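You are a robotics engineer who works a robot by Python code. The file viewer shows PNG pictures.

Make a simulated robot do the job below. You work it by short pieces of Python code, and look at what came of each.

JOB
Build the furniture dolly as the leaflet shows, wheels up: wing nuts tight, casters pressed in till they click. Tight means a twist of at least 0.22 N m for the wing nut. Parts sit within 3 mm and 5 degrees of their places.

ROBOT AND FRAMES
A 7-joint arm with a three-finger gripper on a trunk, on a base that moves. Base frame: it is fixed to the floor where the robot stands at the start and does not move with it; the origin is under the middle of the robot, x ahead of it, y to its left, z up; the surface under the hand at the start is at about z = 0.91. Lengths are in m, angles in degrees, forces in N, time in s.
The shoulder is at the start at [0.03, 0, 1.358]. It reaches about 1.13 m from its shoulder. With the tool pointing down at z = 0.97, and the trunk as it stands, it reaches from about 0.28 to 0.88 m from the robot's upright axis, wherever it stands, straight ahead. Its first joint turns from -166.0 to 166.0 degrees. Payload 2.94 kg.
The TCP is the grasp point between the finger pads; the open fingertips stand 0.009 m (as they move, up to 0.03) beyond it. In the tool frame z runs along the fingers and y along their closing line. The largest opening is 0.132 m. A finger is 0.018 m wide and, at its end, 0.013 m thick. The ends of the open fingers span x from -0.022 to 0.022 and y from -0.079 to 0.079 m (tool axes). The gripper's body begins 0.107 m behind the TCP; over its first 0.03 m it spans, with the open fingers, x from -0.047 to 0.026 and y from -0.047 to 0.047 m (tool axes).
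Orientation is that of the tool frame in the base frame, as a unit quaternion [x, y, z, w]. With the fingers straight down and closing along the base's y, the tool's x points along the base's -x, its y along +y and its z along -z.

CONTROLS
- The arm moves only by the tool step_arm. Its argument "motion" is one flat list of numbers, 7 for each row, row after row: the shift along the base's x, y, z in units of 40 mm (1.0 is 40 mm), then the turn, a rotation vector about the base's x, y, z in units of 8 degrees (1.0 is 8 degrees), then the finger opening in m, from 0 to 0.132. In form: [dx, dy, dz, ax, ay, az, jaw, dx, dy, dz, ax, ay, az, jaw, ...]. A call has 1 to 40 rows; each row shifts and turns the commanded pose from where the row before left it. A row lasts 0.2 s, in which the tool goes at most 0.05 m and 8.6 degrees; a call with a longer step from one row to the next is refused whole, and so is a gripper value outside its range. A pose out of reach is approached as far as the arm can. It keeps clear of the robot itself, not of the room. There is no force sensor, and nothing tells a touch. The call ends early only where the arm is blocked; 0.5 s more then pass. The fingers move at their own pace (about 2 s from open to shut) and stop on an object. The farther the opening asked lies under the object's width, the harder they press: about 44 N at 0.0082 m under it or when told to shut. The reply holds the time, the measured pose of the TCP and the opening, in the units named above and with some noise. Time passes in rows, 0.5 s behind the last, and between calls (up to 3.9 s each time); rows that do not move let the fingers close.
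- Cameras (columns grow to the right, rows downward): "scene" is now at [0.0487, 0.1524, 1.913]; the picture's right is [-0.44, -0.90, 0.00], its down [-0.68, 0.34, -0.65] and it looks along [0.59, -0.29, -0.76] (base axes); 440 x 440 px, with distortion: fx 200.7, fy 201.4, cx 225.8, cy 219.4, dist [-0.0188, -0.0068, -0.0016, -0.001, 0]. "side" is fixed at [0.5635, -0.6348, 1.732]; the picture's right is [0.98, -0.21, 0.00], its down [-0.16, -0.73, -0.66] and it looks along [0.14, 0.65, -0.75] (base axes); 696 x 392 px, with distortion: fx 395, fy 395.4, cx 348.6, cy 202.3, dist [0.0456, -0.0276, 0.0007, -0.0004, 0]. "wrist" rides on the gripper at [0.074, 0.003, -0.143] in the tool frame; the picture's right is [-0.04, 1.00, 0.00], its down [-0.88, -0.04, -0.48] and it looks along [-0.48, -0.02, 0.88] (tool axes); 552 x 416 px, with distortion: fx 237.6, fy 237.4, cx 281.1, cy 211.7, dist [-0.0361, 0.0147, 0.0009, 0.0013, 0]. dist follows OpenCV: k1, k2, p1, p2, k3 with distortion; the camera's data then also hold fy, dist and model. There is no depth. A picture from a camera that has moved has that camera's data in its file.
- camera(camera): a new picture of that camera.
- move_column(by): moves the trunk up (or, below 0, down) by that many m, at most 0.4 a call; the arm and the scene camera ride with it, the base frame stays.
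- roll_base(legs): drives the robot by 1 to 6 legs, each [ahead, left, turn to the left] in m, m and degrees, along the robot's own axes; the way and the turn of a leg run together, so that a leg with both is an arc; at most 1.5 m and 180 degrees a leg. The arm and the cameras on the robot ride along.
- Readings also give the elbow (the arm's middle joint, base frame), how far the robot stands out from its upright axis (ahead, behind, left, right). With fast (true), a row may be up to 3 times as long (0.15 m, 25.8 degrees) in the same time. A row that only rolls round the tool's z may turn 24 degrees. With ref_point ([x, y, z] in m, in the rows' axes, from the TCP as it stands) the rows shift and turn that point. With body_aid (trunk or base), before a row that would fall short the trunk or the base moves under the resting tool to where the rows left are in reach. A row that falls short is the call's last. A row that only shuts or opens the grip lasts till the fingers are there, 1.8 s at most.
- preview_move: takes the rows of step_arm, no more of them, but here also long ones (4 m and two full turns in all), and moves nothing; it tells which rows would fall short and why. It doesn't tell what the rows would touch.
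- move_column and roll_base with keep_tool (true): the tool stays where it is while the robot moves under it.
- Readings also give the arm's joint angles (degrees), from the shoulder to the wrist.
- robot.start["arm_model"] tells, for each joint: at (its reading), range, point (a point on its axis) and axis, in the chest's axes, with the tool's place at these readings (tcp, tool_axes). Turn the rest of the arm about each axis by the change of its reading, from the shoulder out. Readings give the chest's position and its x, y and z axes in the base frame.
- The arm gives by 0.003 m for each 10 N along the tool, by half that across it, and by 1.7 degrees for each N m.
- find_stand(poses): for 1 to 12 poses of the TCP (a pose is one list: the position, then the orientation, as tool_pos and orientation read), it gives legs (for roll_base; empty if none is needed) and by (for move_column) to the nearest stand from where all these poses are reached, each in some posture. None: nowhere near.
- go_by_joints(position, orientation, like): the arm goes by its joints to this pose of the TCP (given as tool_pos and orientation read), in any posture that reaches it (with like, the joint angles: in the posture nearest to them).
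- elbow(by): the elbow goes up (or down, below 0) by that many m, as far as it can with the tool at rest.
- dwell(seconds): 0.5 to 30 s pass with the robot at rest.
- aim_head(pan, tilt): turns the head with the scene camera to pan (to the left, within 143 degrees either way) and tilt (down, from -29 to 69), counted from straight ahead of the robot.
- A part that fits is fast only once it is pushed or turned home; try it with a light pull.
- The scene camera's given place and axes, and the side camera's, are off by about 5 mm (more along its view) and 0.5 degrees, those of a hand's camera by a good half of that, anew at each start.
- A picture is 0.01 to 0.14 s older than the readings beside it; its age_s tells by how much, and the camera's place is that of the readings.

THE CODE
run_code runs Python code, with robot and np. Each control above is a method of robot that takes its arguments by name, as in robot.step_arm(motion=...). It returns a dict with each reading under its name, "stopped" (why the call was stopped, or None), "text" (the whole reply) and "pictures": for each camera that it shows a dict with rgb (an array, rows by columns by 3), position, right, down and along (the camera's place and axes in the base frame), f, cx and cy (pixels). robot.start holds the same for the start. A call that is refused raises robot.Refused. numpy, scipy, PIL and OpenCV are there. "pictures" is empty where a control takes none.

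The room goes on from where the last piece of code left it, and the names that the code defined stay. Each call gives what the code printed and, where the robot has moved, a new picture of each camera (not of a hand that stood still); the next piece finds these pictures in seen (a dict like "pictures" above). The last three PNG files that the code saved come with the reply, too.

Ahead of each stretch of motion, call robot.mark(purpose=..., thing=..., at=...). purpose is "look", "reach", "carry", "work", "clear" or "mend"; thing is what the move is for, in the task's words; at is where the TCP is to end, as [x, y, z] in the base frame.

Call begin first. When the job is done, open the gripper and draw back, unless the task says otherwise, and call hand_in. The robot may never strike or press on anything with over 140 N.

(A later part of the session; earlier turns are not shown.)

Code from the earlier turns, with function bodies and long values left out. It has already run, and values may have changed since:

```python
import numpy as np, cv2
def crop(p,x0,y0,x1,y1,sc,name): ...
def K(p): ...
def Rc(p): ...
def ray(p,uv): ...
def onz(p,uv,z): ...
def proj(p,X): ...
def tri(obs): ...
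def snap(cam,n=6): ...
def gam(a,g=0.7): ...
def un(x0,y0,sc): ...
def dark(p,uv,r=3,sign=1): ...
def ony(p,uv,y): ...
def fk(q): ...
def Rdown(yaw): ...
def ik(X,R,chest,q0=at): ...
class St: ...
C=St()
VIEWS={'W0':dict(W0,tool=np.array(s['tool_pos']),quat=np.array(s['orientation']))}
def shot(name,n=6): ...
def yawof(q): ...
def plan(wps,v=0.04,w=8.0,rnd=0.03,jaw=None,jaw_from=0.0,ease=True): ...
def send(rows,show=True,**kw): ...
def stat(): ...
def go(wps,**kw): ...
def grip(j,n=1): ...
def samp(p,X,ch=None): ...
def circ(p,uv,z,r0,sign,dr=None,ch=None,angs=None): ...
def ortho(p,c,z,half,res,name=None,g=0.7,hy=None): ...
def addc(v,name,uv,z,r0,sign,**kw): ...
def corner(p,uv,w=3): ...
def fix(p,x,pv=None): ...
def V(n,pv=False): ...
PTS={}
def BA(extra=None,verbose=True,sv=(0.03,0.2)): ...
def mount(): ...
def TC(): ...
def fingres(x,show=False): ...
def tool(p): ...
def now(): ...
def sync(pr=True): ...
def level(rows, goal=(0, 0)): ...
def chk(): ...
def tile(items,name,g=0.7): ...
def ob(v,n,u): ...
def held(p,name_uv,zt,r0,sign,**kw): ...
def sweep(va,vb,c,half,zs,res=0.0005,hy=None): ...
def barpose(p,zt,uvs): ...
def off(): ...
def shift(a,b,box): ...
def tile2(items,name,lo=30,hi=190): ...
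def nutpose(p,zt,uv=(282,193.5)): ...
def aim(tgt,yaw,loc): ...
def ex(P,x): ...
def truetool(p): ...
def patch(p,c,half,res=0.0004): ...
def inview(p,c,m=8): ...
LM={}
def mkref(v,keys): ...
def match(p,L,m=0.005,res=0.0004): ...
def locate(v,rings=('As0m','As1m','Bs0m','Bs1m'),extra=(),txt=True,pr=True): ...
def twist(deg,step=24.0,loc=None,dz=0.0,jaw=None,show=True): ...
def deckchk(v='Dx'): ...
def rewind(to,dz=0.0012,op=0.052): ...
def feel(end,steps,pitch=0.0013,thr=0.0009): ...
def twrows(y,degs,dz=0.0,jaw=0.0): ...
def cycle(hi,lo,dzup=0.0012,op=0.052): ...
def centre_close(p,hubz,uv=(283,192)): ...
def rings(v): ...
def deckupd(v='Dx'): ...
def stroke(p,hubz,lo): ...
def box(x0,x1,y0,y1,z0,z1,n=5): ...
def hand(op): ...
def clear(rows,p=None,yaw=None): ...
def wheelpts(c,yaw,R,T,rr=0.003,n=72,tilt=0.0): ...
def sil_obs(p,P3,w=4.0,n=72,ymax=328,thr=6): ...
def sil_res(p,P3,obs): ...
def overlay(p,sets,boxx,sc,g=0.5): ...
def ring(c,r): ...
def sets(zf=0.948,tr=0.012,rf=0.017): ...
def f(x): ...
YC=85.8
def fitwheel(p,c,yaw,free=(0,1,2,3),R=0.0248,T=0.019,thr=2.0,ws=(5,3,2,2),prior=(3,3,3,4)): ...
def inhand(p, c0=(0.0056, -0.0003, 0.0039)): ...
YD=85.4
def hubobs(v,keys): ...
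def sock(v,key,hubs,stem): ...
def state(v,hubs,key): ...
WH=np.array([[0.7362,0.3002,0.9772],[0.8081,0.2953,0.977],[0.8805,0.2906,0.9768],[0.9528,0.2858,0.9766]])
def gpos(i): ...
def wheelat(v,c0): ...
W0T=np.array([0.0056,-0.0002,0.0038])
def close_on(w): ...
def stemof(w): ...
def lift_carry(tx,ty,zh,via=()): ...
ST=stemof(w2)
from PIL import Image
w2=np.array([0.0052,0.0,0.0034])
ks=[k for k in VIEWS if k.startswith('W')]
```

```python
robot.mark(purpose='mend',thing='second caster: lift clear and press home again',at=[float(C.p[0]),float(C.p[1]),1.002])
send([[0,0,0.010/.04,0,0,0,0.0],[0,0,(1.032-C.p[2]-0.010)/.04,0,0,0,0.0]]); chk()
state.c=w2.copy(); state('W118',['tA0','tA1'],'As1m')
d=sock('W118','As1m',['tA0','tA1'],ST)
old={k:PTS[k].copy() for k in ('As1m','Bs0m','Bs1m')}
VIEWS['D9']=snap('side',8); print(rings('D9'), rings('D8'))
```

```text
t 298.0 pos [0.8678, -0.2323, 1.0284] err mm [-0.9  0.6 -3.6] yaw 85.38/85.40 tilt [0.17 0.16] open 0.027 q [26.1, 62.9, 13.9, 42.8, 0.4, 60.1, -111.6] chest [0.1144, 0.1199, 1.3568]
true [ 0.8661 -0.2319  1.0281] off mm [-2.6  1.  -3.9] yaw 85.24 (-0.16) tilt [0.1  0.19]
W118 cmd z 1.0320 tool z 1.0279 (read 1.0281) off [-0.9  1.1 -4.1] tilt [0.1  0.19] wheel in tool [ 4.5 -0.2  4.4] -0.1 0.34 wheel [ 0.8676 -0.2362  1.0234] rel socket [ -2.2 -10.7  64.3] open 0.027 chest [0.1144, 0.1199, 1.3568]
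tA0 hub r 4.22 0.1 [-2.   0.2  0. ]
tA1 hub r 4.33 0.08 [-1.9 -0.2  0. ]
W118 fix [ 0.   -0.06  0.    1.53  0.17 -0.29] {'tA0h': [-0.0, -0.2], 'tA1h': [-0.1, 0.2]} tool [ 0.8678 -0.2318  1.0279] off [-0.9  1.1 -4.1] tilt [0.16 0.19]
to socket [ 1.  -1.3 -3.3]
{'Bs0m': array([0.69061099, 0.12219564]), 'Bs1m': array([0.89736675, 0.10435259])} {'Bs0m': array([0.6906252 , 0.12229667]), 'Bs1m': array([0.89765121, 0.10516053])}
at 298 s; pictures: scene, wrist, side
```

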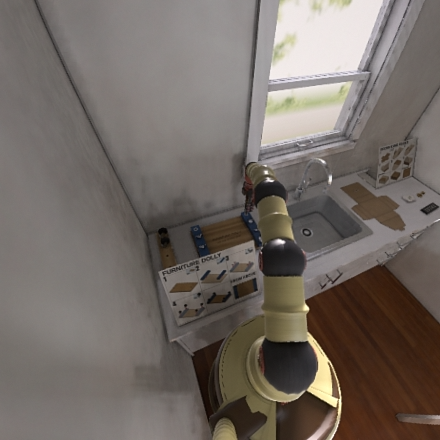

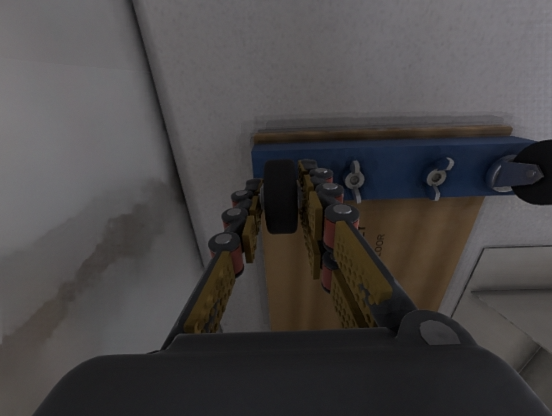

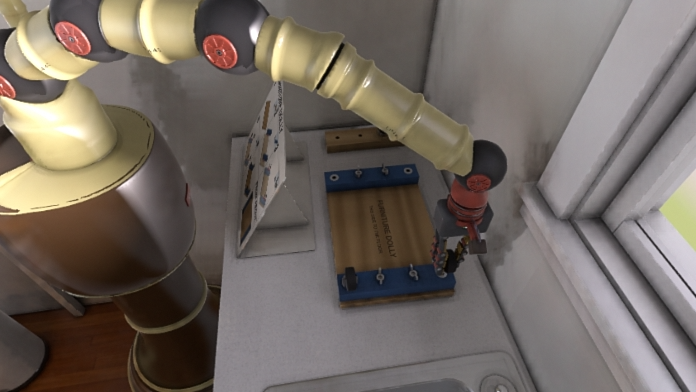

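```python
send([[0.0004/.04,-0.0005/.04,-0.005/.04,0,0,0,0.0],[0,0,-0.007/.04,0,0,0,0.0]],show=False)
state.c=w2.copy(); state('W119',['tA0','tA1'],'As1m')
if now()[0][2]<1.0215:
    send([[0,0,-0.008/.04,0,0,0,0.0],[0,0,-0.0045/.04,0,0,0,0.0]],show=False)
    state.c=w2.copy(); state('W120',['tA0','tA1'],'As1m')
    for i,dz in enumerate((0.0035,0.0035,0.007)):
        send([[0,0,-dz/.04,0,0,0,0.0]],show=False)
        state.c=w2.copy(); state('W121%d'%i,['tA0','tA1'],'As1m')
```

```text
W119 cmd z 1.0200 tool z 1.0155 (read 1.0154) off [-0.5  1.  -4.5] tilt [-0.11  0.3 ] wheel in tool [ 9.3  0.1 -2.3] 2.1 0.3 wheel [ 0.8677 -0.2417  1.0178] rel socket [ -2.  -16.2  58.6] open 0.027 chest [0.1143, 0.1197, 1.3568]
W120 cmd z 1.0075 tool z 1.0043 (read 1.0050) off [-0.1  0.7 -3.2] tilt [-0.05  0.25] wheel in tool [5.1 0.  3.6] 1.0 0.32 wheel [ 0.8685 -0.2378  1.0006] rel socket [ -1.2 -12.2  41.4] open 0.027 chest [0.1146, 0.1195, 1.3568]
W1210 cmd z 1.0040 tool z 1.0038 (read 1.0039) off [-0.3  0.4 -0.2] tilt [0.11 0.31] wheel in tool [5.  0.  3.7] 1.0 0.33 wheel [ 0.8684 -0.238   1.0001] rel socket [ -1.3 -12.4  40.9] open 0.027 chest [0.1141, 0.1199, 1.3569]
W1211 cmd z 1.0005 tool z 1.0025 (read 1.0033) off [-0.4  0.5  2. ] tilt [0.02 0.24] wheel in tool [5.  0.1 3.6] 1.1 0.33 wheel [ 0.8682 -0.2379  0.9989] rel socket [ -1.5 -12.4  39.7] open 0.027 chest [0.1117, 0.1196, 1.3563]
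W1212 cmd z 0.9935 tool z 1.0025 (read 1.0033) off [-0.4  0.4  9. ] tilt [0.03 0.25] wheel in tool [5.1 0.1 3.5] 1.0 0.31 wheel [ 0.8682 -0.238   0.999 ] rel socket [ -1.5 -12.4  39.8] open 0.027 chest [0.1091, 0.1218, 1.3571]
at 301 s; pictures: scene, wrist, side
```

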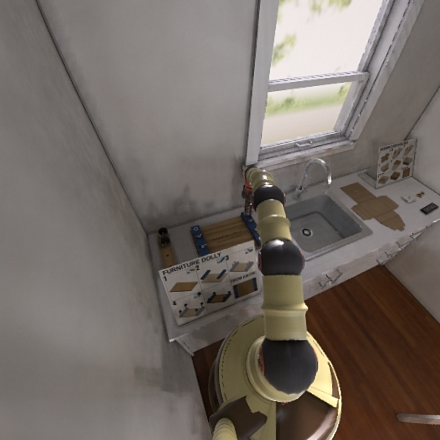

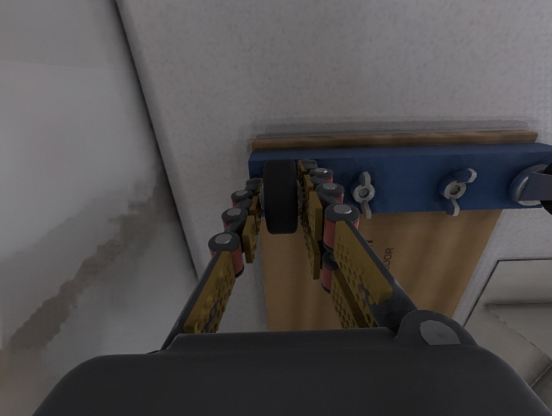

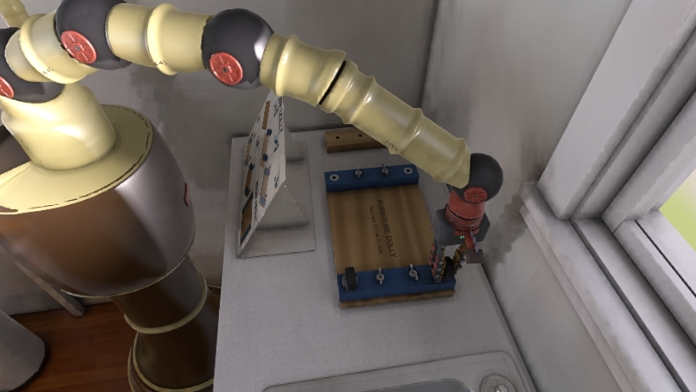

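```python
def scale(a,b,boxes=((348,172,380,214),(438,170,478,214))):
    s=[]
    for bx in boxes:
        x0,y0,x1,y1=bx; A=VIEWS[a]['rgb'].astype(np.float32)[y0:y1,x0:x1].mean(2);B=VIEWS[b]['rgb'].astype(np.float32).mean(2)
        M=np.array([[1,0,x0],[0,1,y0]],np.float32)
        cc,M=cv2.findTransformECC(A,B,M,cv2.MOTION_TRANSLATION,(3,200,1e-6),None,1); s.append(M[:,2]-[x0,y0])
    return np.array(s)
for v in ['W106','W107','W1080','W1081','W1082','W109','W110','W114','W115','W116','W1170','W120','W1210','W1211','W1212']:
    try:
        s=scale('W115',v); print(v,'read z %.4f'%tool(VIEWS[v])[0][2],s.round(2).tolist(),'dsep %.2f'%(s[1,0]-s[0,0]))
    except Exception as e: print(v,'x')
```

```text
W106 x
W107 read z 1.0056 [[-1.83, -1.49], [-3.27, -1.84]] dsep -1.45
W1080 read z 1.0045 [[-0.71, -0.19], [-1.09, -0.66]] dsep -0.38
W1081 read z 1.0017 [[0.02, -0.21], [0.31, -0.68]] dsep 0.29
W1082 read z 1.0017 [[0.04, -0.16], [0.4, -0.67]] dsep 0.36
W109 read z 1.0017 [[0.04, -0.16], [0.39, -0.67]] dsep 0.35
W110 read z 1.0017 [[0.04, -0.19], [0.39, -0.66]] dsep 0.35
W114 read z 1.0017 [[-0.0, 0.05], [-0.05, 0.02]] dsep -0.05
W115 read z 1.0017 [[0.0, 0.0], [0.0, 0.0]] dsep 0.00
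W116 read z 1.0017 [[-0.04, 0.04], [-0.06, -0.09]] dsep -0.02
W1170 read z 1.0018 [[-0.05, -0.02], [-0.03, -0.1]] dsep 0.01
W120 read z 1.0050 [[-0.28, -0.86], [-1.49, -1.35]] dsep -1.21
W1210 read z 1.0039 [[-0.15, -0.5], [-0.87, -0.79]] dsep -0.72
W1211 read z 1.0033 [[-0.05, -0.02], [-0.09, -0.14]] dsep -0.04
W1212 read z 1.0033 [[-0.04, -0.0], [-0.08, -0.1]] dsep -0.04
at 301 s; pictures: none, as the robot has not moved
```

```python
robot.mark(purpose='work',thing='second caster: light pull check',at=[float(C.p[0]),float(C.p[1]),1.002])
send([[0,0,0.009/.04,0,0,0,0.0],[0,0,0.0065/.04,0,0,0,0.0]],show=False)
state.c=w2.copy(); state('W122',['tA0','tA1'],'As1m')
s=scale('W115','W122'); print(s.round(2),'dsep %.2f'%(s[1,0]-s[0,0]))
```

```text
W122 cmd z 1.0090 tool z 1.0025 (read 1.0033) off [-0.4  0.5 -6.5] tilt [0.01 0.24] wheel in tool [5.  0.1 3.7] 1.1 0.32 wheel [ 0.8682 -0.2379  0.9988] rel socket [ -1.5 -12.3  39.6] open 0.027 chest [0.114, 0.1204, 1.3579]
[[-0.05 -0.02]
 [-0.1  -0.15]] dsep -0.05
at 302 s; pictures: scene, wrist, side
```

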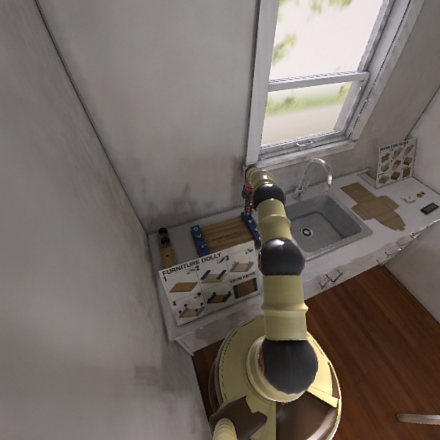

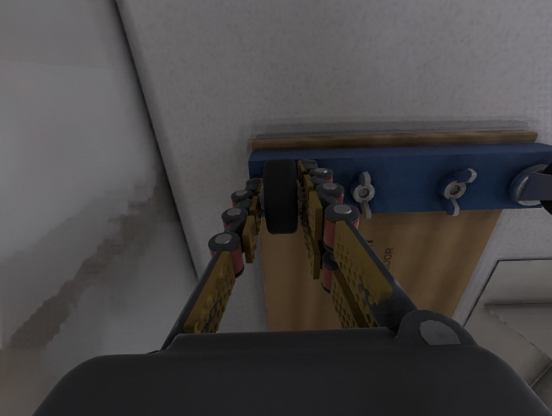

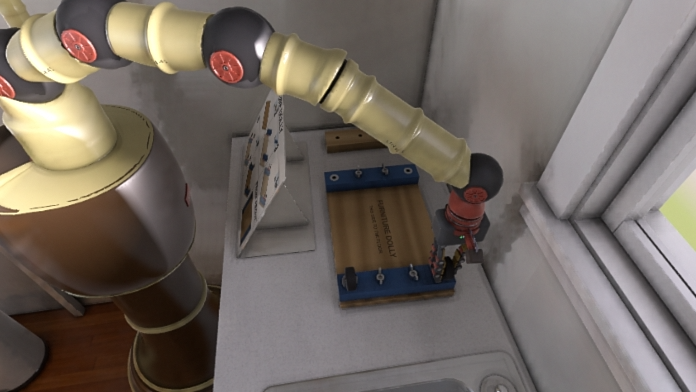

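```python
robot.mark(purpose='clear',thing='second caster',at=[float(C.p[0]),float(C.p[1]),1.075])
send([[0,0,-0.003/.04,0,0,0,0.0],[0,0,0,0,0,0,0.048]],show=True)
p=shot('W123',8); s=scale('W115','W123'); print(s.round(2))
g=gpos(2); x,y,z=C.p
rows=plan([(x,y,1.075,C.yaw),(g[0]-0.004,g[1]-0.03,1.07,YC),(g[0],g[1],1.035,YC),(g[0],g[1],0.982,YC)],v=0.038,rnd=0.03)
print(len(rows),min(clear(rows)),C.last['opening'])
if C.last['opening']>0.044:
    robot.mark(purpose='reach',thing='third caster',at=[float(g[0]),float(g[1]),0.982])
    send(rows); chk()
    shot('W124',8); w=wheelat('W124',WH[2]); print('W0T',W0T)
```

```text
t 302.7 pos [0.8687, -0.2334, 1.0053] err mm [-0.4 -0.  -0.7] yaw 85.38/85.40 tilt [-0.14  0.49] open 0.0477 q [26.2, 65.5, 13.7, 41.2, 0.5, 59.4, -111.8] chest [0.114, 0.1198, 1.357]
[[-0.12 -0.21]
 [-1.11  0.09]]
19 244 0.0477
t 307.9 pos [0.8814, 0.2962, 0.9811] err mm [ 0.5  0.  -0.9] yaw 85.87/85.80 tilt [0.09 0.24] open 0.0477 q [-12.9, 56.6, 21.1, 52.2, 0.2, 49.6, -73.1] chest [0.114, 0.1264, 1.3572]
true [0.8803 0.2963 0.9812] off mm [-0.6  0.1 -0.8] yaw 85.77 (-0.03) tilt [0.02 0.13]
[0.8794 0.2917 0.9775] -3.5 66 0.31 in tool [4.7 0.5 3.7]
W0T [ 0.0056 -0.0002  0.0038]
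at 308 s; pictures: scene, wrist, side
```

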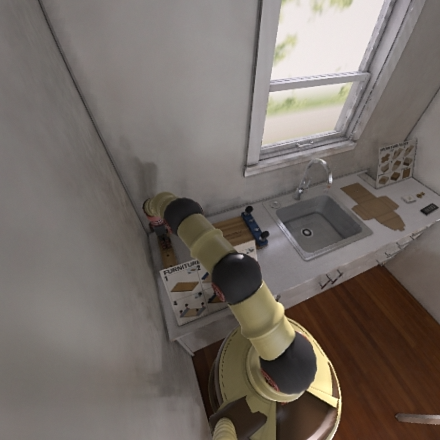

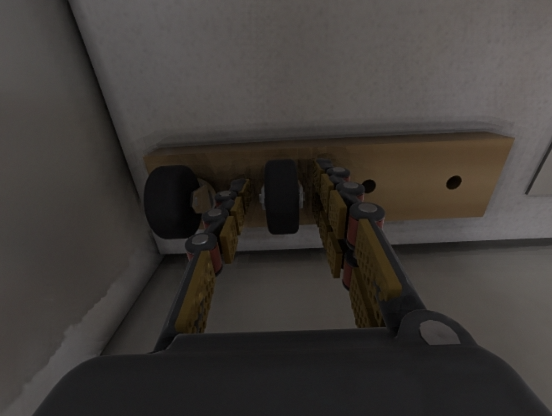

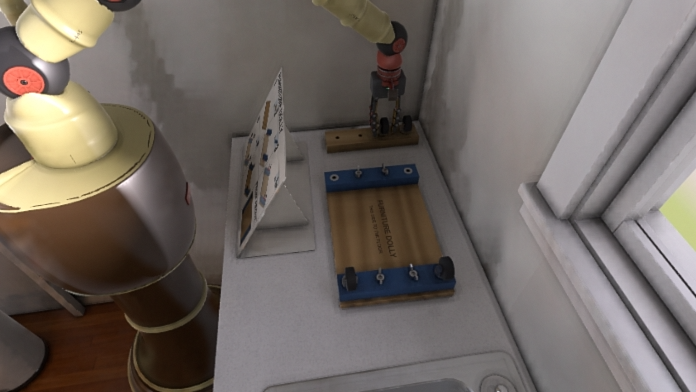

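```python
grip(0.0,1); chk()
shot('W125',8); w=wheelat('W125',WH[2])
old={k:PTS[k].copy() for k in PTS}
VIEWS['D10']=snap('side',8); print(rings('D10'))
print({k:old[k].round(4) for k in('Bs0m','Bs1m','tB0','tB1')})
print(list(LM.keys()))
```

```text
t 309.1 pos [0.8824, 0.2957, 0.9809] err mm [ 1.5 -0.5 -1.1] yaw 85.95/85.80 tilt [-0.08  0.08] open 0.0271 q [-12.9, 57.0, 20.8, 51.9, 0.1, 50.1, -73.0] chest [0.1129, 0.1259, 1.357]
true [0.8806 0.297  0.9824] off mm [-0.3  0.8  0.4] yaw 85.85 (0.05) tilt [-0.13  0.05]
[0.8804 0.292  0.9787] -4.1 65 0.42 in tool [ 5.  -0.1  3.7]
{'Bs0m': array([0.69061707, 0.12210143]), 'Bs1m': array([0.89744795, 0.10435339])}
{'Bs0m': array([0.6906, 0.1218, 0.9593]), 'Bs1m': array([0.8976, 0.1047, 0.9592]), 'tB0': array([0.7581, 0.1158, 0.9684]), 'tB1': array([0.8317, 0.1097, 0.9683])}
['txt0', 'txt1', 'txt2', 'txt3']
at 309 s; pictures: scene, wrist, side
```

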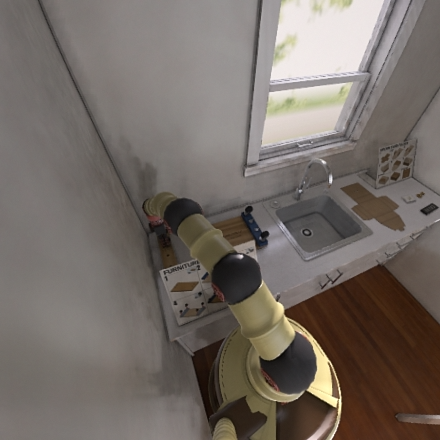

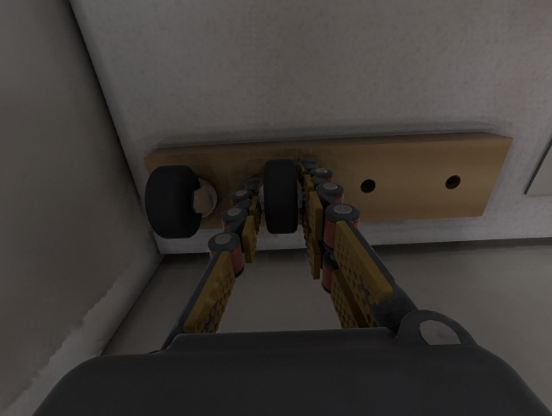

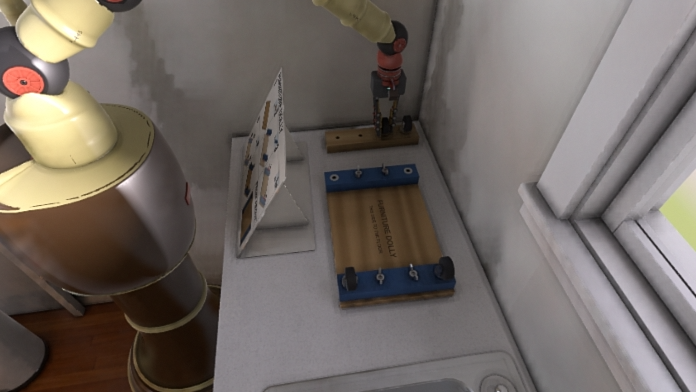

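```python
tx,ty=aim(PTS['Bs0m'],YD,stemof(w)); zh=1.036-0.0038+w[2]; print(tx,ty,zh)
cl=clear([[0,0,0,0,0,0,0.0]],p=(tx,ty,1.07),yaw=YD)+clear([[0,0,0,0,0,0,0.048]],p=(tx,ty,1.0),yaw=YD)+clear([[0,0,0,0,0,0,0.048]],p=(tx,ty,1.075),yaw=YD); print(cl)
H=hand(0.048); print(H.min(0),H.max(0))
if min(cl)>20:
    robot.mark(purpose='carry',thing='third caster',at=[float(tx),float(ty),1.002])
    lift_carry(tx,ty,zh)
    p=shot('W126',8); q=TC(); q['rgb']=p['rgb']; w2,y_,n_,e=fitwheel(q,w,90,prior=(3,3,0.7,4)); print(w2,y_,n_,e); ST=stemof(w2)
    d=sock('W126','Bs0m',['tB0','tB1'],ST)
```

```text
0.689932981140777 0.11484045604458756 1.0359168025463534
[69, 69, 69]
[-0.056 -0.047 -0.31 ] [0.095 0.047 0.03 ]
leaflet clearance 69
t 313.1 pos [0.6874, 0.115, 1.0342] err mm [-2.5  0.2 -1.7] yaw 85.46/85.40 tilt [0.01 0.16] open 0.0271 q [1.1, 22.6, 37.3, 89.5, 0.4, 30.2, -86.7] chest [0.1124, 0.125, 1.3561]
true [0.6855 0.1148 1.0345] off mm [-4.5 -0.1 -1.4] yaw 85.33 (-0.07) tilt [-0.02  0.18]
[ 0.00481346 -0.000129    0.00375332] 89.99905641343106 71 0.39306626499518416
tB0 hub r 4.33 0.08 [-1.2 -0.   0. ]
tB1 hub r 4.27 0.06 [-0.8 -0.3  0. ]
W126 fix [ 0.01  0.01  0.03  1.31  0.36 -0.75] {'Bs1m': [0.2, 0.0], 'tB0h': [-0.3, -0.1], 'tB1h': [-0.1, 0.1]} tool [0.6867 0.1152 1.0338] off [-3.2  0.3 -2.2] tilt [-0.03  0.19]
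to socket [ 3.2 -0.7 -9.5]
at 313 s; pictures: scene, wrist, side
```

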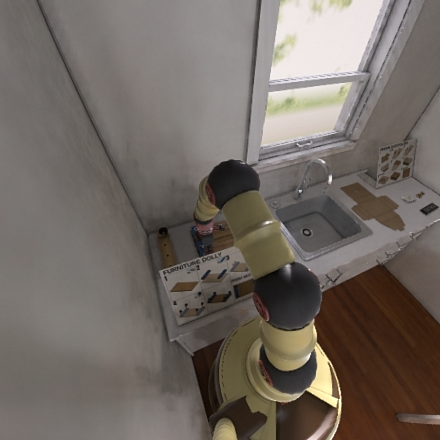

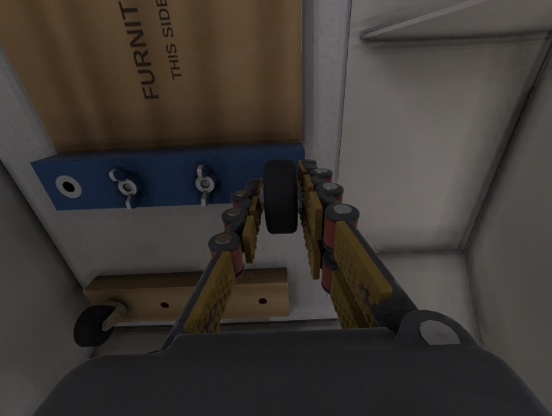

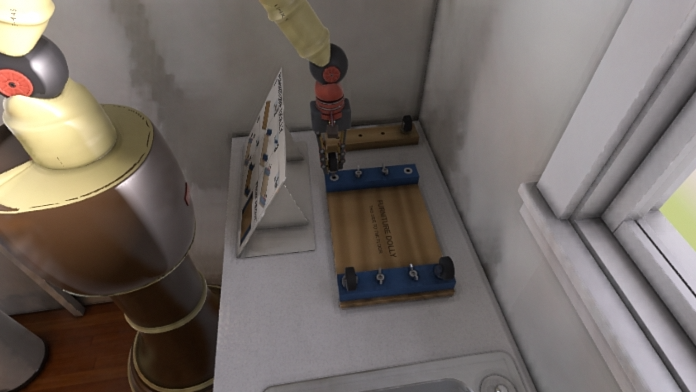

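```python
send([[0.0019/.04,-0.0005/.04,-0.0055/.04,0,0,0,0.0]],show=False)
shot('W127',8); d=sock('W127','Bs0m',['tB0','tB1'],ST)
```

```text
tB0 hub r 4.4 0.05 [-1.   1.7  0. ]
tB1 hub r 4.33 0.08 [-0.   1.3  0. ]
W127 fix [-0.03  0.03  0.02  1.63 -0.58 -2.04] {'Bs1m': [0.3, -0.0], 'tB0h': [-0.4, -0.2], 'tB1h': [-0.1, 0.1]} tool [0.6905 0.1151 1.0287] off [-1.3  0.7 -1.7] tilt [-0.04  0.13]
to socket [-0.6 -0.6 -4.4]
at 314 s; pictures: scene, wrist, side
```

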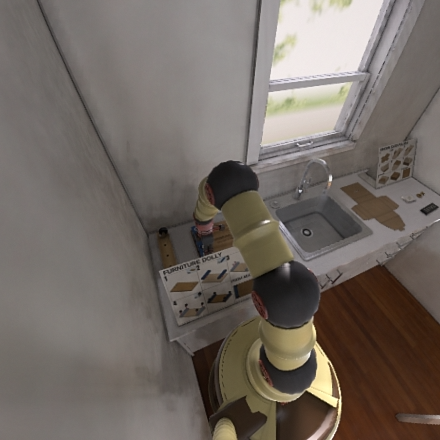

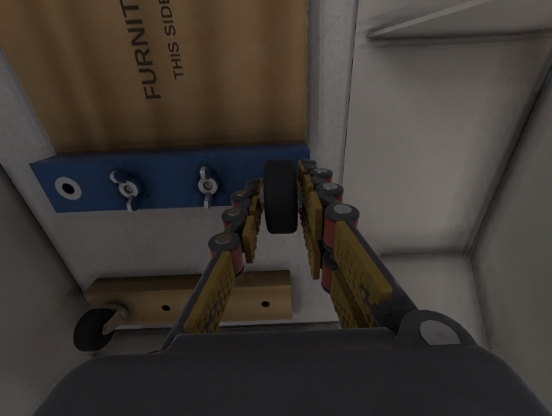

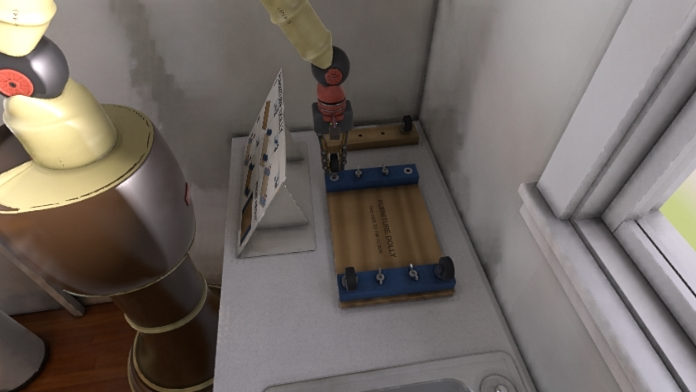

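```python
send([[-0.0005/.04,-0.0004/.04,-0.004/.04,0,0,0,0.0],[0,0,-0.006/.04,0,0,0,0.0]],show=False)
state.c=w2.copy(); state('W128',['tB0','tB1'],'Bs0m'); d=sock('W128','Bs0m',['tB0','tB1'],ST)
```

```text
W128 cmd z 1.0204 tool z 1.0187 (read 1.0188) off [-0.6  0.6 -1.8] tilt [-0.41  0.22] wheel in tool [ 4.4 -0.1  4.5] 0.0 0.47 wheel [0.6905 0.1101 1.0142] rel socket [ -0.1 -11.7  54.8] open 0.0271 chest [0.1123, 0.1252, 1.356]
tB0 hub r 4.33 0.08 [-1.7  0.3  0. ]
tB1 hub r 4.31 0.08 [-1.7 -0.1  0. ]
W128 fix [-0.   -0.03  0.03  1.57 -0.09 -0.15] {'Bs1m': [0.1, 0.1], 'tB0h': [-0.2, -0.2], 'tB1h': [-0.0, 0.1]} tool [0.6907 0.1145 1.0187] off [-0.6  0.6 -1.8] tilt [-0.38  0.22]
to socket [-0.4 -0.1  5.6]
at 315 s; pictures: scene, wrist, side
```

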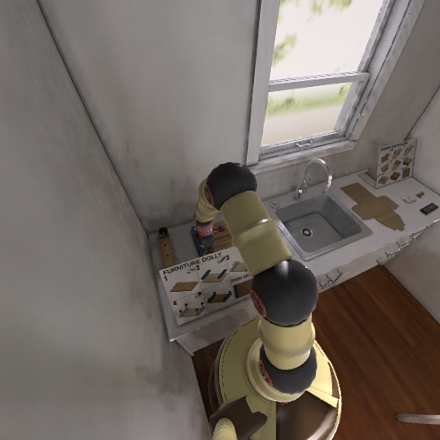

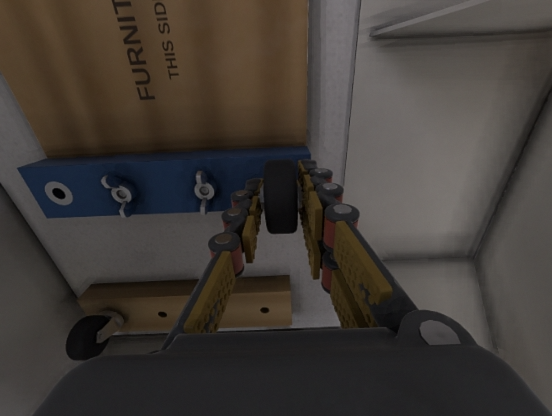

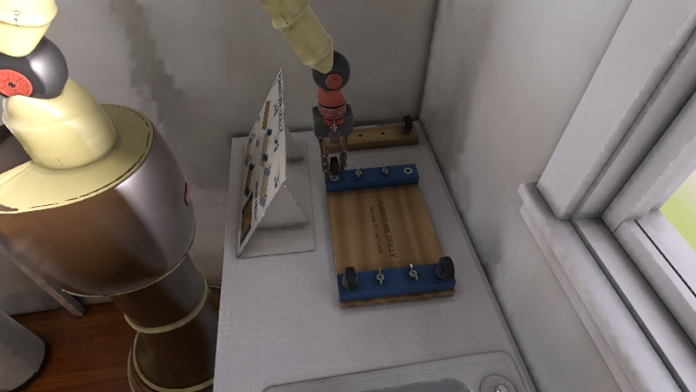

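```python
robot.mark(purpose='work',thing='third caster: press in till it clicks',at=[float(C.p[0]),float(C.p[1]),1.002])
dz=C.p[2]-0.9935
send([[0,0,-0.009/.04,0,0,0,0.0],[0,0,-0.008/.04,0,0,0,0.0],[0,0,-0.006/.04,0,0,0,0.0],[0,0,-(dz-0.023)/.04,0,0,0,0.0]],show=False)
state.c=w2.copy(); state('W129',['tB0','tB1'],'Bs0m'); d=sock('W129','Bs0m',['tB0','tB1'],ST)
```

```text
W129 cmd z 0.9935 tool z 1.0022 (read 1.0026) off [-1.   1.1  8.7] tilt [-0.08  0.11] wheel in tool [4.8 0.2 3.8] 1.3 0.35 wheel [0.6897 0.1102 0.9983] rel socket [ -0.9 -11.6  39. ] open 0.0271 chest [0.1069, 0.1261, 1.3574]
tB0 hub r 4.33 0.06 [-0.1 -1.1  0. ]
tB1 hub r 4.22 0.05 [ 0.1 -1.4  0. ]
W129 fix [ 0.03  0.02  0.06  0.36  1.22 -0.45] {'Bs1m': [0.1, 0.0], 'tB0h': [-0.1, -0.1], 'tB1h': [-0.0, 0.2]} tool [0.6903 0.115  1.0022] off [-1.   1.1  8.7] tilt [-0.1   0.14]
to socket [-0.3 -0.5 22.1]
at 316 s; pictures: scene, wrist, side
```

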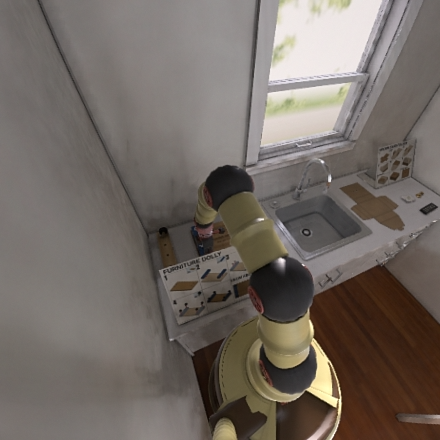

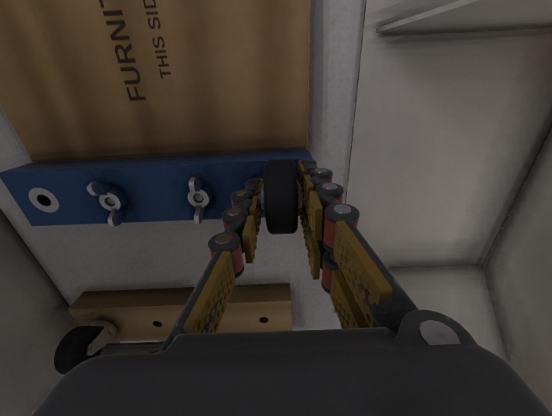

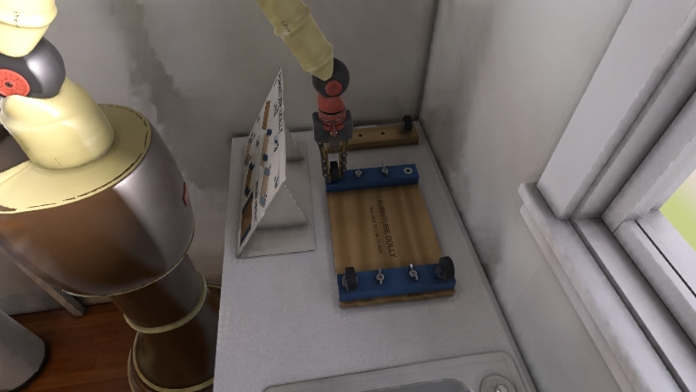

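```python
robot.mark(purpose='work',thing='third caster: light pull check',at=[float(C.p[0]),float(C.p[1]),1.002])
send([[0,0,0.008/.04,0,0,0,0.0],[0,0,0.0058/.04,0,0,0,0.0]],show=False)
state.c=w2.copy(); state('W130',['tB0','tB1'],'Bs0m')
BX=((182,176,214,222),(84,178,130,228)); s=scale('W129','W130',BX); print(s.round(2),'dsep %.2f'%(s[0,0]-s[1,0]))
print('counter',shift(VIEWS['W129'],VIEWS['W130'],(340,10,420,60)))
```

```text
W130 cmd z 1.0073 tool z 1.0022 (read 1.0039) off [-1.   1.3 -5.1] tilt [-0.21  0.17] wheel in tool [4.8 0.2 4. ] 1.0 0.31 wheel [0.6897 0.1105 0.9983] rel socket [ -0.9 -11.3  38.9] open 0.0271 chest [0.1081, 0.1255, 1.3559]
[[-0.07  0.04]
 [-0.29  0.13]] dsep 0.22
counter (array([-0.18,  0.02], dtype=float32), 0.99)
at 316 s; pictures: scene, wrist, side
```

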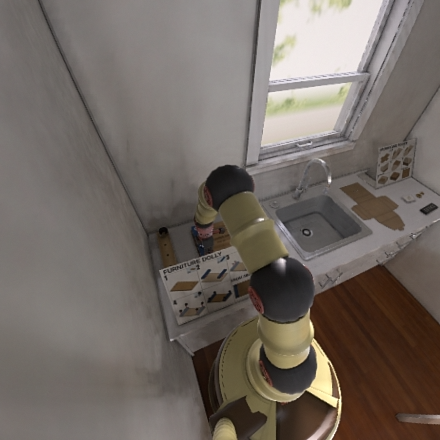

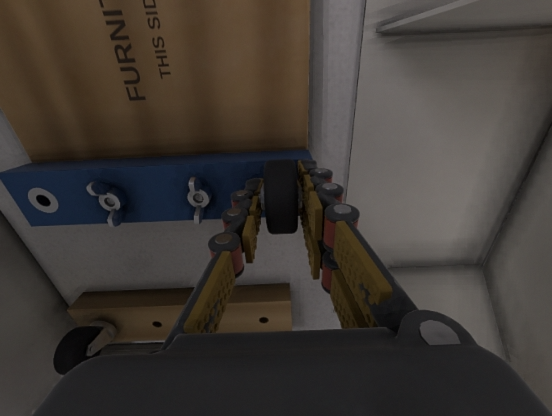

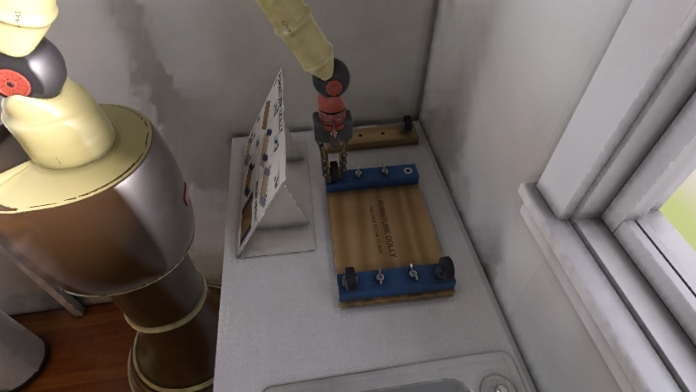

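```python
robot.mark(purpose='clear',thing='third caster',at=[float(C.p[0]),float(C.p[1]),1.075])
grip(0.048,1); p=shot('W131',8); d=sock('W131','Bs0m',['tB0','tB1'],ST)
s=scale('W130','W131',BX); print(s.round(2),'dsep %.2f'%(s[0,0]-s[1,0]))
g=gpos(3)+[-0.0005,0.0005]; x,y,z=C.p
rows=plan([(x,y,1.075,C.yaw),(g[0]-0.02,g[1]-0.02,1.07,YC),(g[0],g[1],1.035,YC),(g[0],g[1],0.982,YC)],v=0.038,rnd=0.03)
print(len(rows),min(clear(rows)))
r=robot.preview_move(motion=[float(a) for a in np.ravel(rows)]); print(r['text'])
```

```text
t 317.3 pos [0.6911, 0.1133, 1.0057] err mm [-0.2 -0.6 -1.6] yaw 85.46/85.40 tilt [ 0.16 -0.01] open 0.0477 q [1.1, 25.8, 38.2, 87.6, 0.0, 27.9, -86.4] chest [0.1115, 0.1225, 1.3567]
tB0 hub r 4.33 0.05 [-1.6 -0.9  0. ]
tB1 hub r 4.24 0.04 [-1.2 -1.2  0. ]
W131 fix [ 0.03  0.    0.05  1.62  1.04 -0.49] {'Bs1m': [0.2, 0.0], 'tB0h': [-0.3, -0.1], 'tB1h': [-0.0, 0.1]} tool [0.6919 0.1133 1.0049] off [ 0.5 -0.7 -2.4] tilt [ 0.14 -0.12]
to socket [-2.1  1.5 19.4]
[[ 3.86  0.16]
 [ 5.8  -0.14]] dsep -1.95
13 70
every row is in reach
at 317 s; pictures: scene, wrist, side
```

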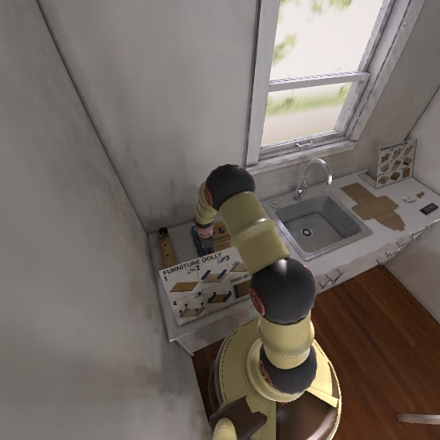

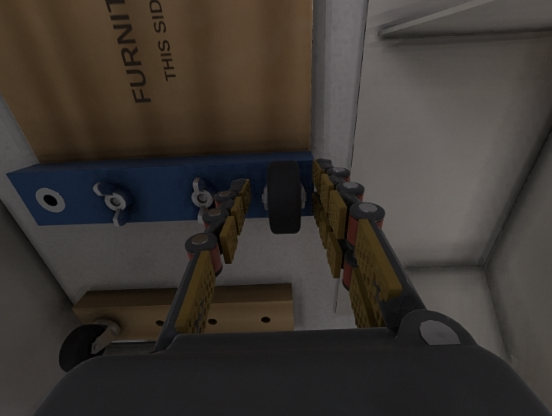

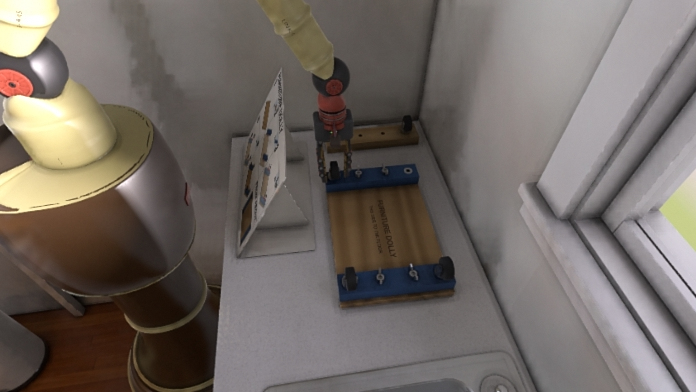

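```python
p=V('W124'); im=gam(VIEWS['W124']['rgb']).astype(np.uint8).copy()
big=cv2.resize(im[:300,:260],None,fx=3,fy=3,interpolation=cv2.INTER_CUBIC)
for X,col in((1.0,(255,0,0)),(1.02,(0,255,0)),(1.04,(0,0,255))):
    for Y in np.arange(0.12,0.42,0.02):
        u=proj(p,np.array([X,Y,0.911]))[0]; cv2.circle(big,(int((u[0]+.5)*3),int((u[1]+.5)*3)),2,col,-1)
Image.fromarray(big).save('a.png')
print(C.last['stands out'],C.last['robot x, y, heading'],C.last['tool_pos'])
S=snap('side',6); Image.fromarray(cv2.resize(gam(S['rgb'])[0:200,280:460].astype(np.uint8),None,fx=4,fy=4,interpolation=cv2.INTER_CUBIC)).save('b.png')
```

```text
[0.638, 0.275, 0.275, 0.27] [0.1037, 0.1206, -0.1] [0.6911, 0.1133, 1.0057]
at 317 s; pictures: a.png, b.png
```

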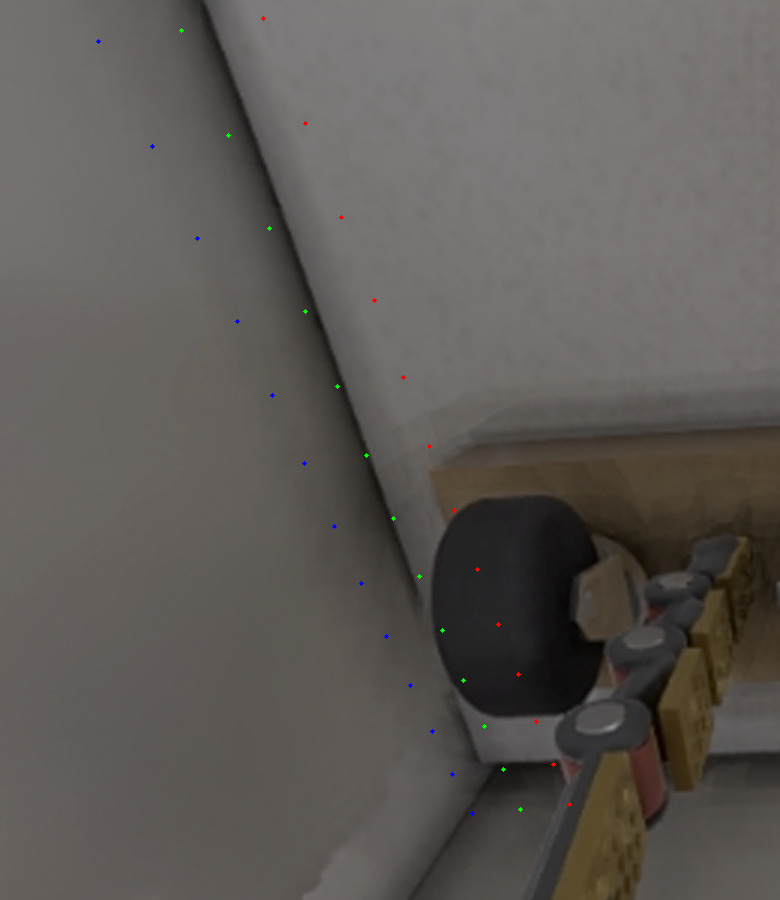

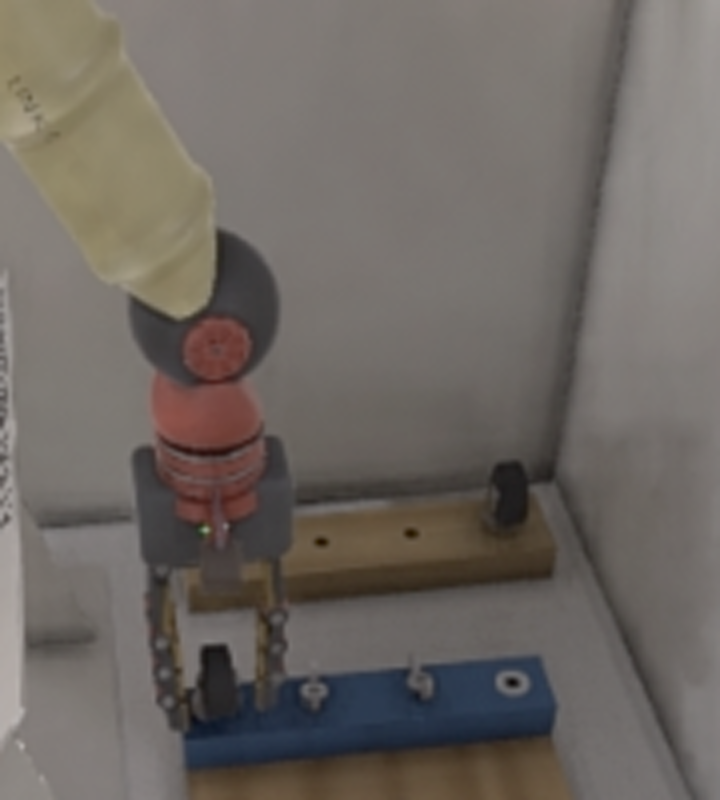

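```python
robot.mark(purpose='reach',thing='fourth caster',at=[float(g[0]),float(g[1]),0.982])
send(rows); chk()
shot('W132',8); w=wheelat('W132',WH[3])
```

```text
t 321.1 pos [0.9531, 0.2928, 0.9812] err mm [ 0.4  0.9 -0.8] yaw 85.87/85.80 tilt [-0.24  0.09] open 0.0477 q [-11.6, 73.2, 10.3, 33.6, 0.2, 62.6, -74.3] chest [0.1147, 0.1255, 1.3578]
true [0.953  0.2921 0.981 ] off mm [ 0.3  0.3 -1. ] yaw 85.82 (0.02) tilt [-0.12  0.02]
[0.952  0.2857 0.9777] -3.5 69 0.3 in tool [6.5 0.6 3.2]
at 321 s; pictures: scene, wrist, side
```

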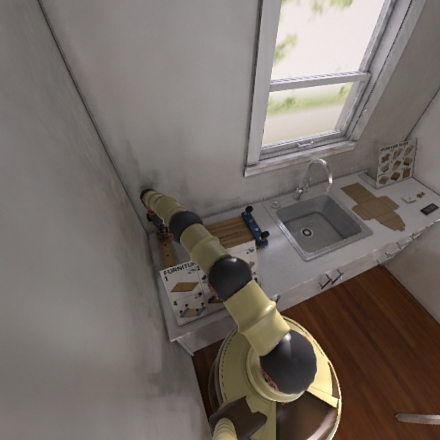

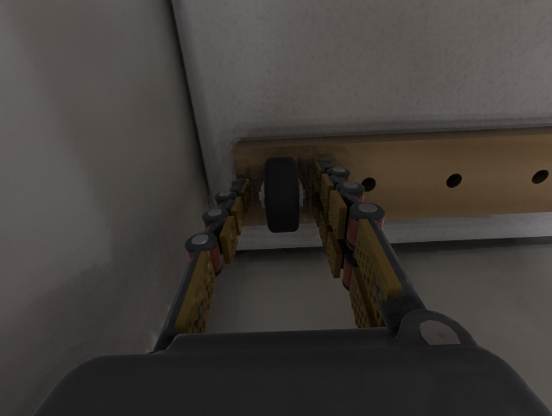

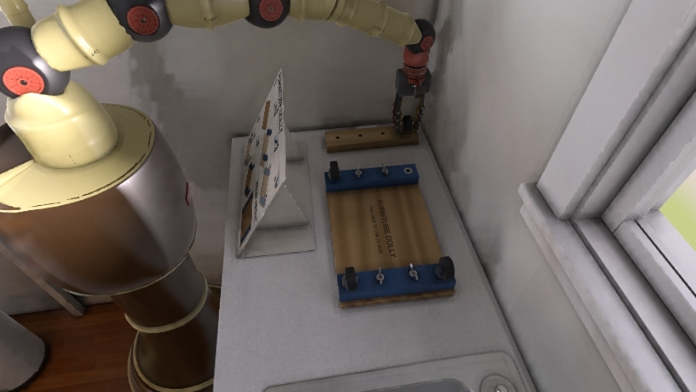

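```python
grip(0.0,1); chk()
shot('W133',8); w=wheelat('W133',WH[3])
VIEWS['D11']=snap('side',8); print(rings('D11'))
if 0.025<C.last['opening']<0.029 and np.linalg.norm(w-W0T)<0.003:
    tx,ty=aim(PTS['Bs1m'],YD,stemof(w)); zh=1.036-0.0038+w[2]; print(tx,ty,zh)
    robot.mark(purpose='carry',thing='fourth caster',at=[float(tx),float(ty),1.002])
    lift_carry(tx,ty,zh)
    p=shot('W134',8); q=TC(); q['rgb']=p['rgb']; w2,y_,n_,e=fitwheel(q,w,90,prior=(3,3,0.7,4)); print(w2,y_,n_,e); ST=stemof(w2)
    d=sock('W134','Bs1m',['tB0','tB1'],ST)
```

```text
t 322.5 pos [0.9533, 0.2928, 0.9814] err mm [ 0.6  0.9 -0.6] yaw 85.87/85.80 tilt [0.33 0.15] open 0.0269 q [-11.5, 72.4, 10.8, 34.3, 0.2, 61.7, -74.4] chest [0.1146, 0.1256, 1.3578]
true [0.9518 0.2916 0.9812] off mm [-0.9 -0.3 -0.8] yaw 85.79 (-0.01) tilt [0.25 0.09]
[0.9517 0.2851 0.9766] -4.0 63 0.23 in tool [ 6.5 -0.3  4.6]
{'Bs1m': array([0.89737793, 0.10434824])}
0.8967746525492013 0.09925873787606398 1.0367785327661474
leaflet clearance 276
t 326.0 pos [0.8969, 0.0976, 1.0349] err mm [ 0.1 -1.7 -1.9] yaw 85.38/85.40 tilt [-0.08 -0.08] open 0.0269 q [1.9, 51.3, 21.1, 54.8, -0.1, 52.5, -87.2] chest [0.1134, 0.1226, 1.3572]
true [0.8961 0.099  1.0347] off mm [-0.7 -0.2 -2. ] yaw 85.45 (0.05) tilt [-0.19 -0.17]
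[ 0.00642018 -0.00034986  0.00456298] 89.99932046130512 69 0.35928708685037236
tB0 hub r 4.34 0.08 [-0.9  0.2  0. ]
tB1 hub r 4.42 0.06 [-0.8 -0.2  0. ]
W134 fix [ 0.   -0.03  0.01  0.65  0.08 -0.12] {'tB0h': [0.0, -0.2], 'tB1h': [-0.1, 0.2]} tool [0.8968 0.0991 1.0346] off [ 0.  -0.2 -2.2] tilt [-0.16 -0.17]
to socket [ 0.1  0.3 -9.6]
at 326 s; pictures: scene, wrist, side
```

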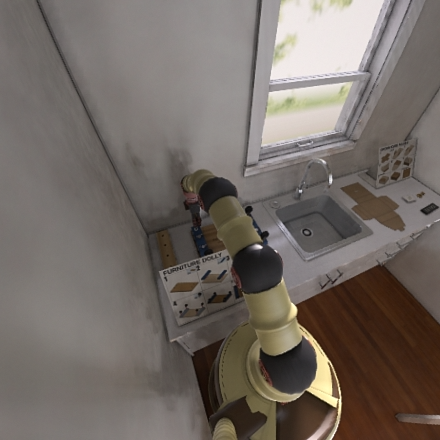

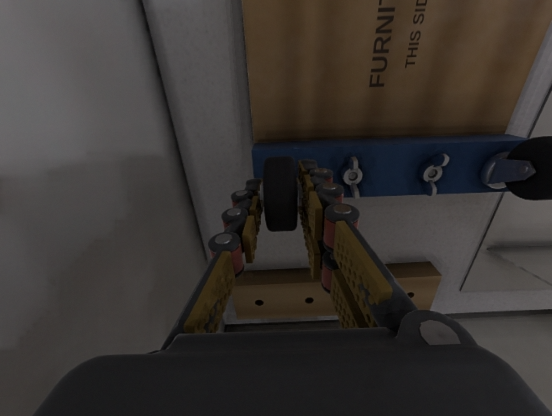

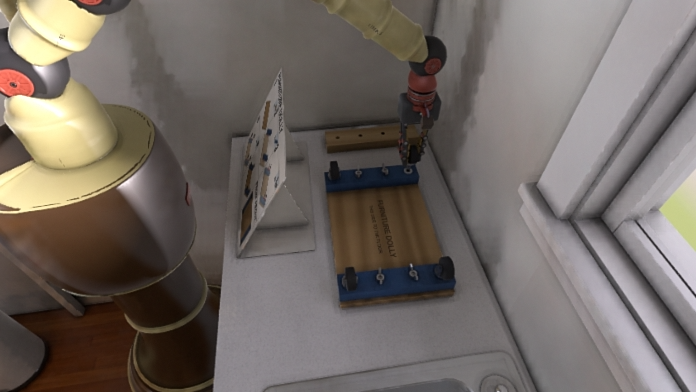

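```python
send([[-0.0002/.04,0.0002/.04,-0.006/.04,0,0,0,0.0]],show=False)
shot('W135',8); d=sock('W135','Bs1m',['tB0','tB1'],ST)
e_=d[:2]-[0.0003,-0.0003]
if np.linalg.norm(e_)<0.0013:
    send([[0.5*e_[0]/.04,0.5*e_[1]/.04,-0.004/.04,0,0,0,0.0],[0,0,-0.005/.04,0,0,0,0.0]],show=False)
    state.c=w2.copy(); state('W136',['tB0','tB1'],'Bs1m'); d=sock('W136','Bs1m',['tB0','tB1'],ST)
```

```text
tB0 hub r 4.24 0.08 [-1.3 -0.2  0. ]
tB1 hub r 4.38 0.05 [-1.1 -0.6  0. ]
W135 fix [ 0.01 -0.04  0.    0.85  0.45 -0.22] {'tB0h': [-0.1, -0.2], 'tB1h': [-0.0, 0.2]} tool [0.897  0.0997 1.0294] off [ 0.5  0.3 -1.4] tilt [-0.09 -0.15]
to socket [-0.2 -0.4 -4.3]
W136 cmd z 1.0218 tool z 1.0208 (read 1.0211) off [ 0.7 -0.  -1. ] tilt [ 0.03 -0.11] wheel in tool [ 9.1 -0.1  0.9] 1.0 0.23 wheel [0.8964 0.0903 1.0199] rel socket [ -1.1 -14.4  60.7] open 0.0269 chest [0.1138, 0.1225, 1.3572]
tB0 hub r 4.29 0.09 [-1.5 -0.   0. ]
tB1 hub r 4.4 0.11 [-1.1 -0.7  0. ]
W136 fix [ 0.01 -0.05  0.01  0.89  0.51 -0.38] {'tB0h': [-0.1, -0.3], 'tB1h': [0.0, 0.3]} tool [0.897  0.0994 1.0208] off [ 0.7 -0.  -1. ] tilt [ 0.09 -0.1 ]
to socket [-0.3 -0.1  4.2]
at 328 s; pictures: scene, wrist, side
```

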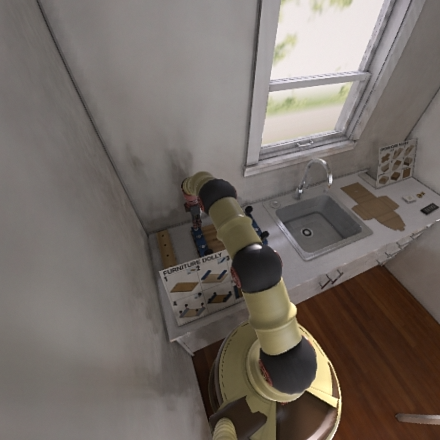

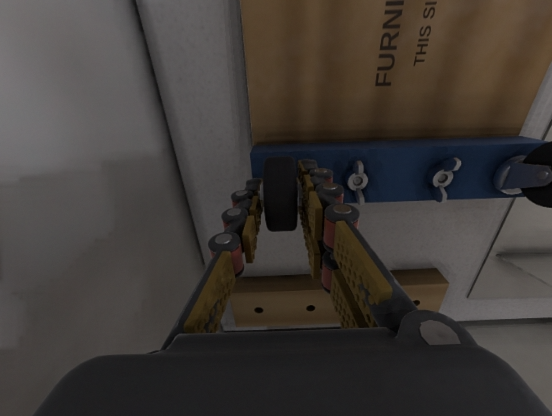

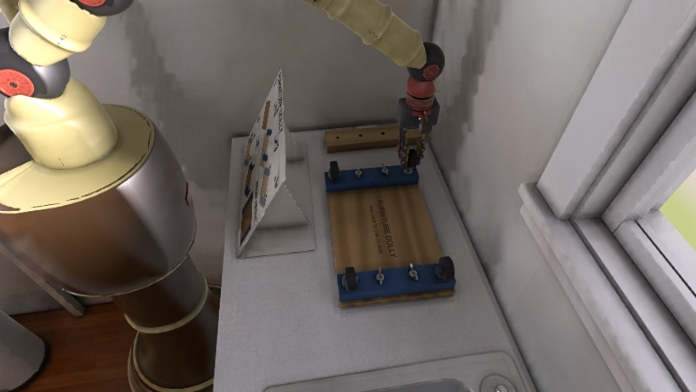

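```python
sh=shift(VIEWS['W135'],VIEWS['W136'],(268,180,294,236)); print('wheel shift',sh)
if np.abs(sh[0]).max()<0.5:
    robot.mark(purpose='work',thing='fourth caster: press in till it clicks',at=[float(C.p[0]),float(C.p[1]),1.003])
    dz=C.p[2]-0.9935
    send([[0,0,-0.009/.04,0,0,0,0.0],[0,0,-0.008/.04,0,0,0,0.0],[0,0,-0.007/.04,0,0,0,0.0],[0,0,-(dz-0.024)/.04,0,0,0,0.0]],show=False)
    state.c=w2.copy(); state('W137',['tB0','tB1'],'Bs1m'); d=sock('W137','Bs1m',['tB0','tB1'],ST)
    print('wheel shift',shift(VIEWS['W135'],VIEWS['W137'],(268,180,294,236)))
```

```text
wheel shift (array([0.03, 0.01], dtype=float32), 1.0)
W137 cmd z 0.9935 tool z 1.0024 (read 1.0032) off [ 0.7 -0.1  8.9] tilt [ 0.1  -0.02] wheel in tool [ 6.8 -0.   4.3] 1.4 0.39 wheel [0.8965 0.0926 0.9981] rel socket [ -1.1 -12.1  38.8] open 0.0269 chest [0.1095, 0.1243, 1.3573]
tB0 hub r 4.32 0.12 [-1.6  1.6  0. ]
tB1 hub r 4.35 0.07 [-1.1  0.9  0. ]
W137 fix [-0.03 -0.05  0.04  0.7  -0.64 -0.75] {'tB0h': [-0.1, -0.4], 'tB1h': [-0.0, 0.3]} tool [0.8971 0.0994 1.0024] off [ 0.7 -0.1  8.9] tilt [ 0.15 -0.05]
to socket [-0.5 -0.1 22.6]
wheel shift (array([ 0.1 , -0.16], dtype=float32), 1.0)
at 329 s; pictures: scene, wrist, side
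```

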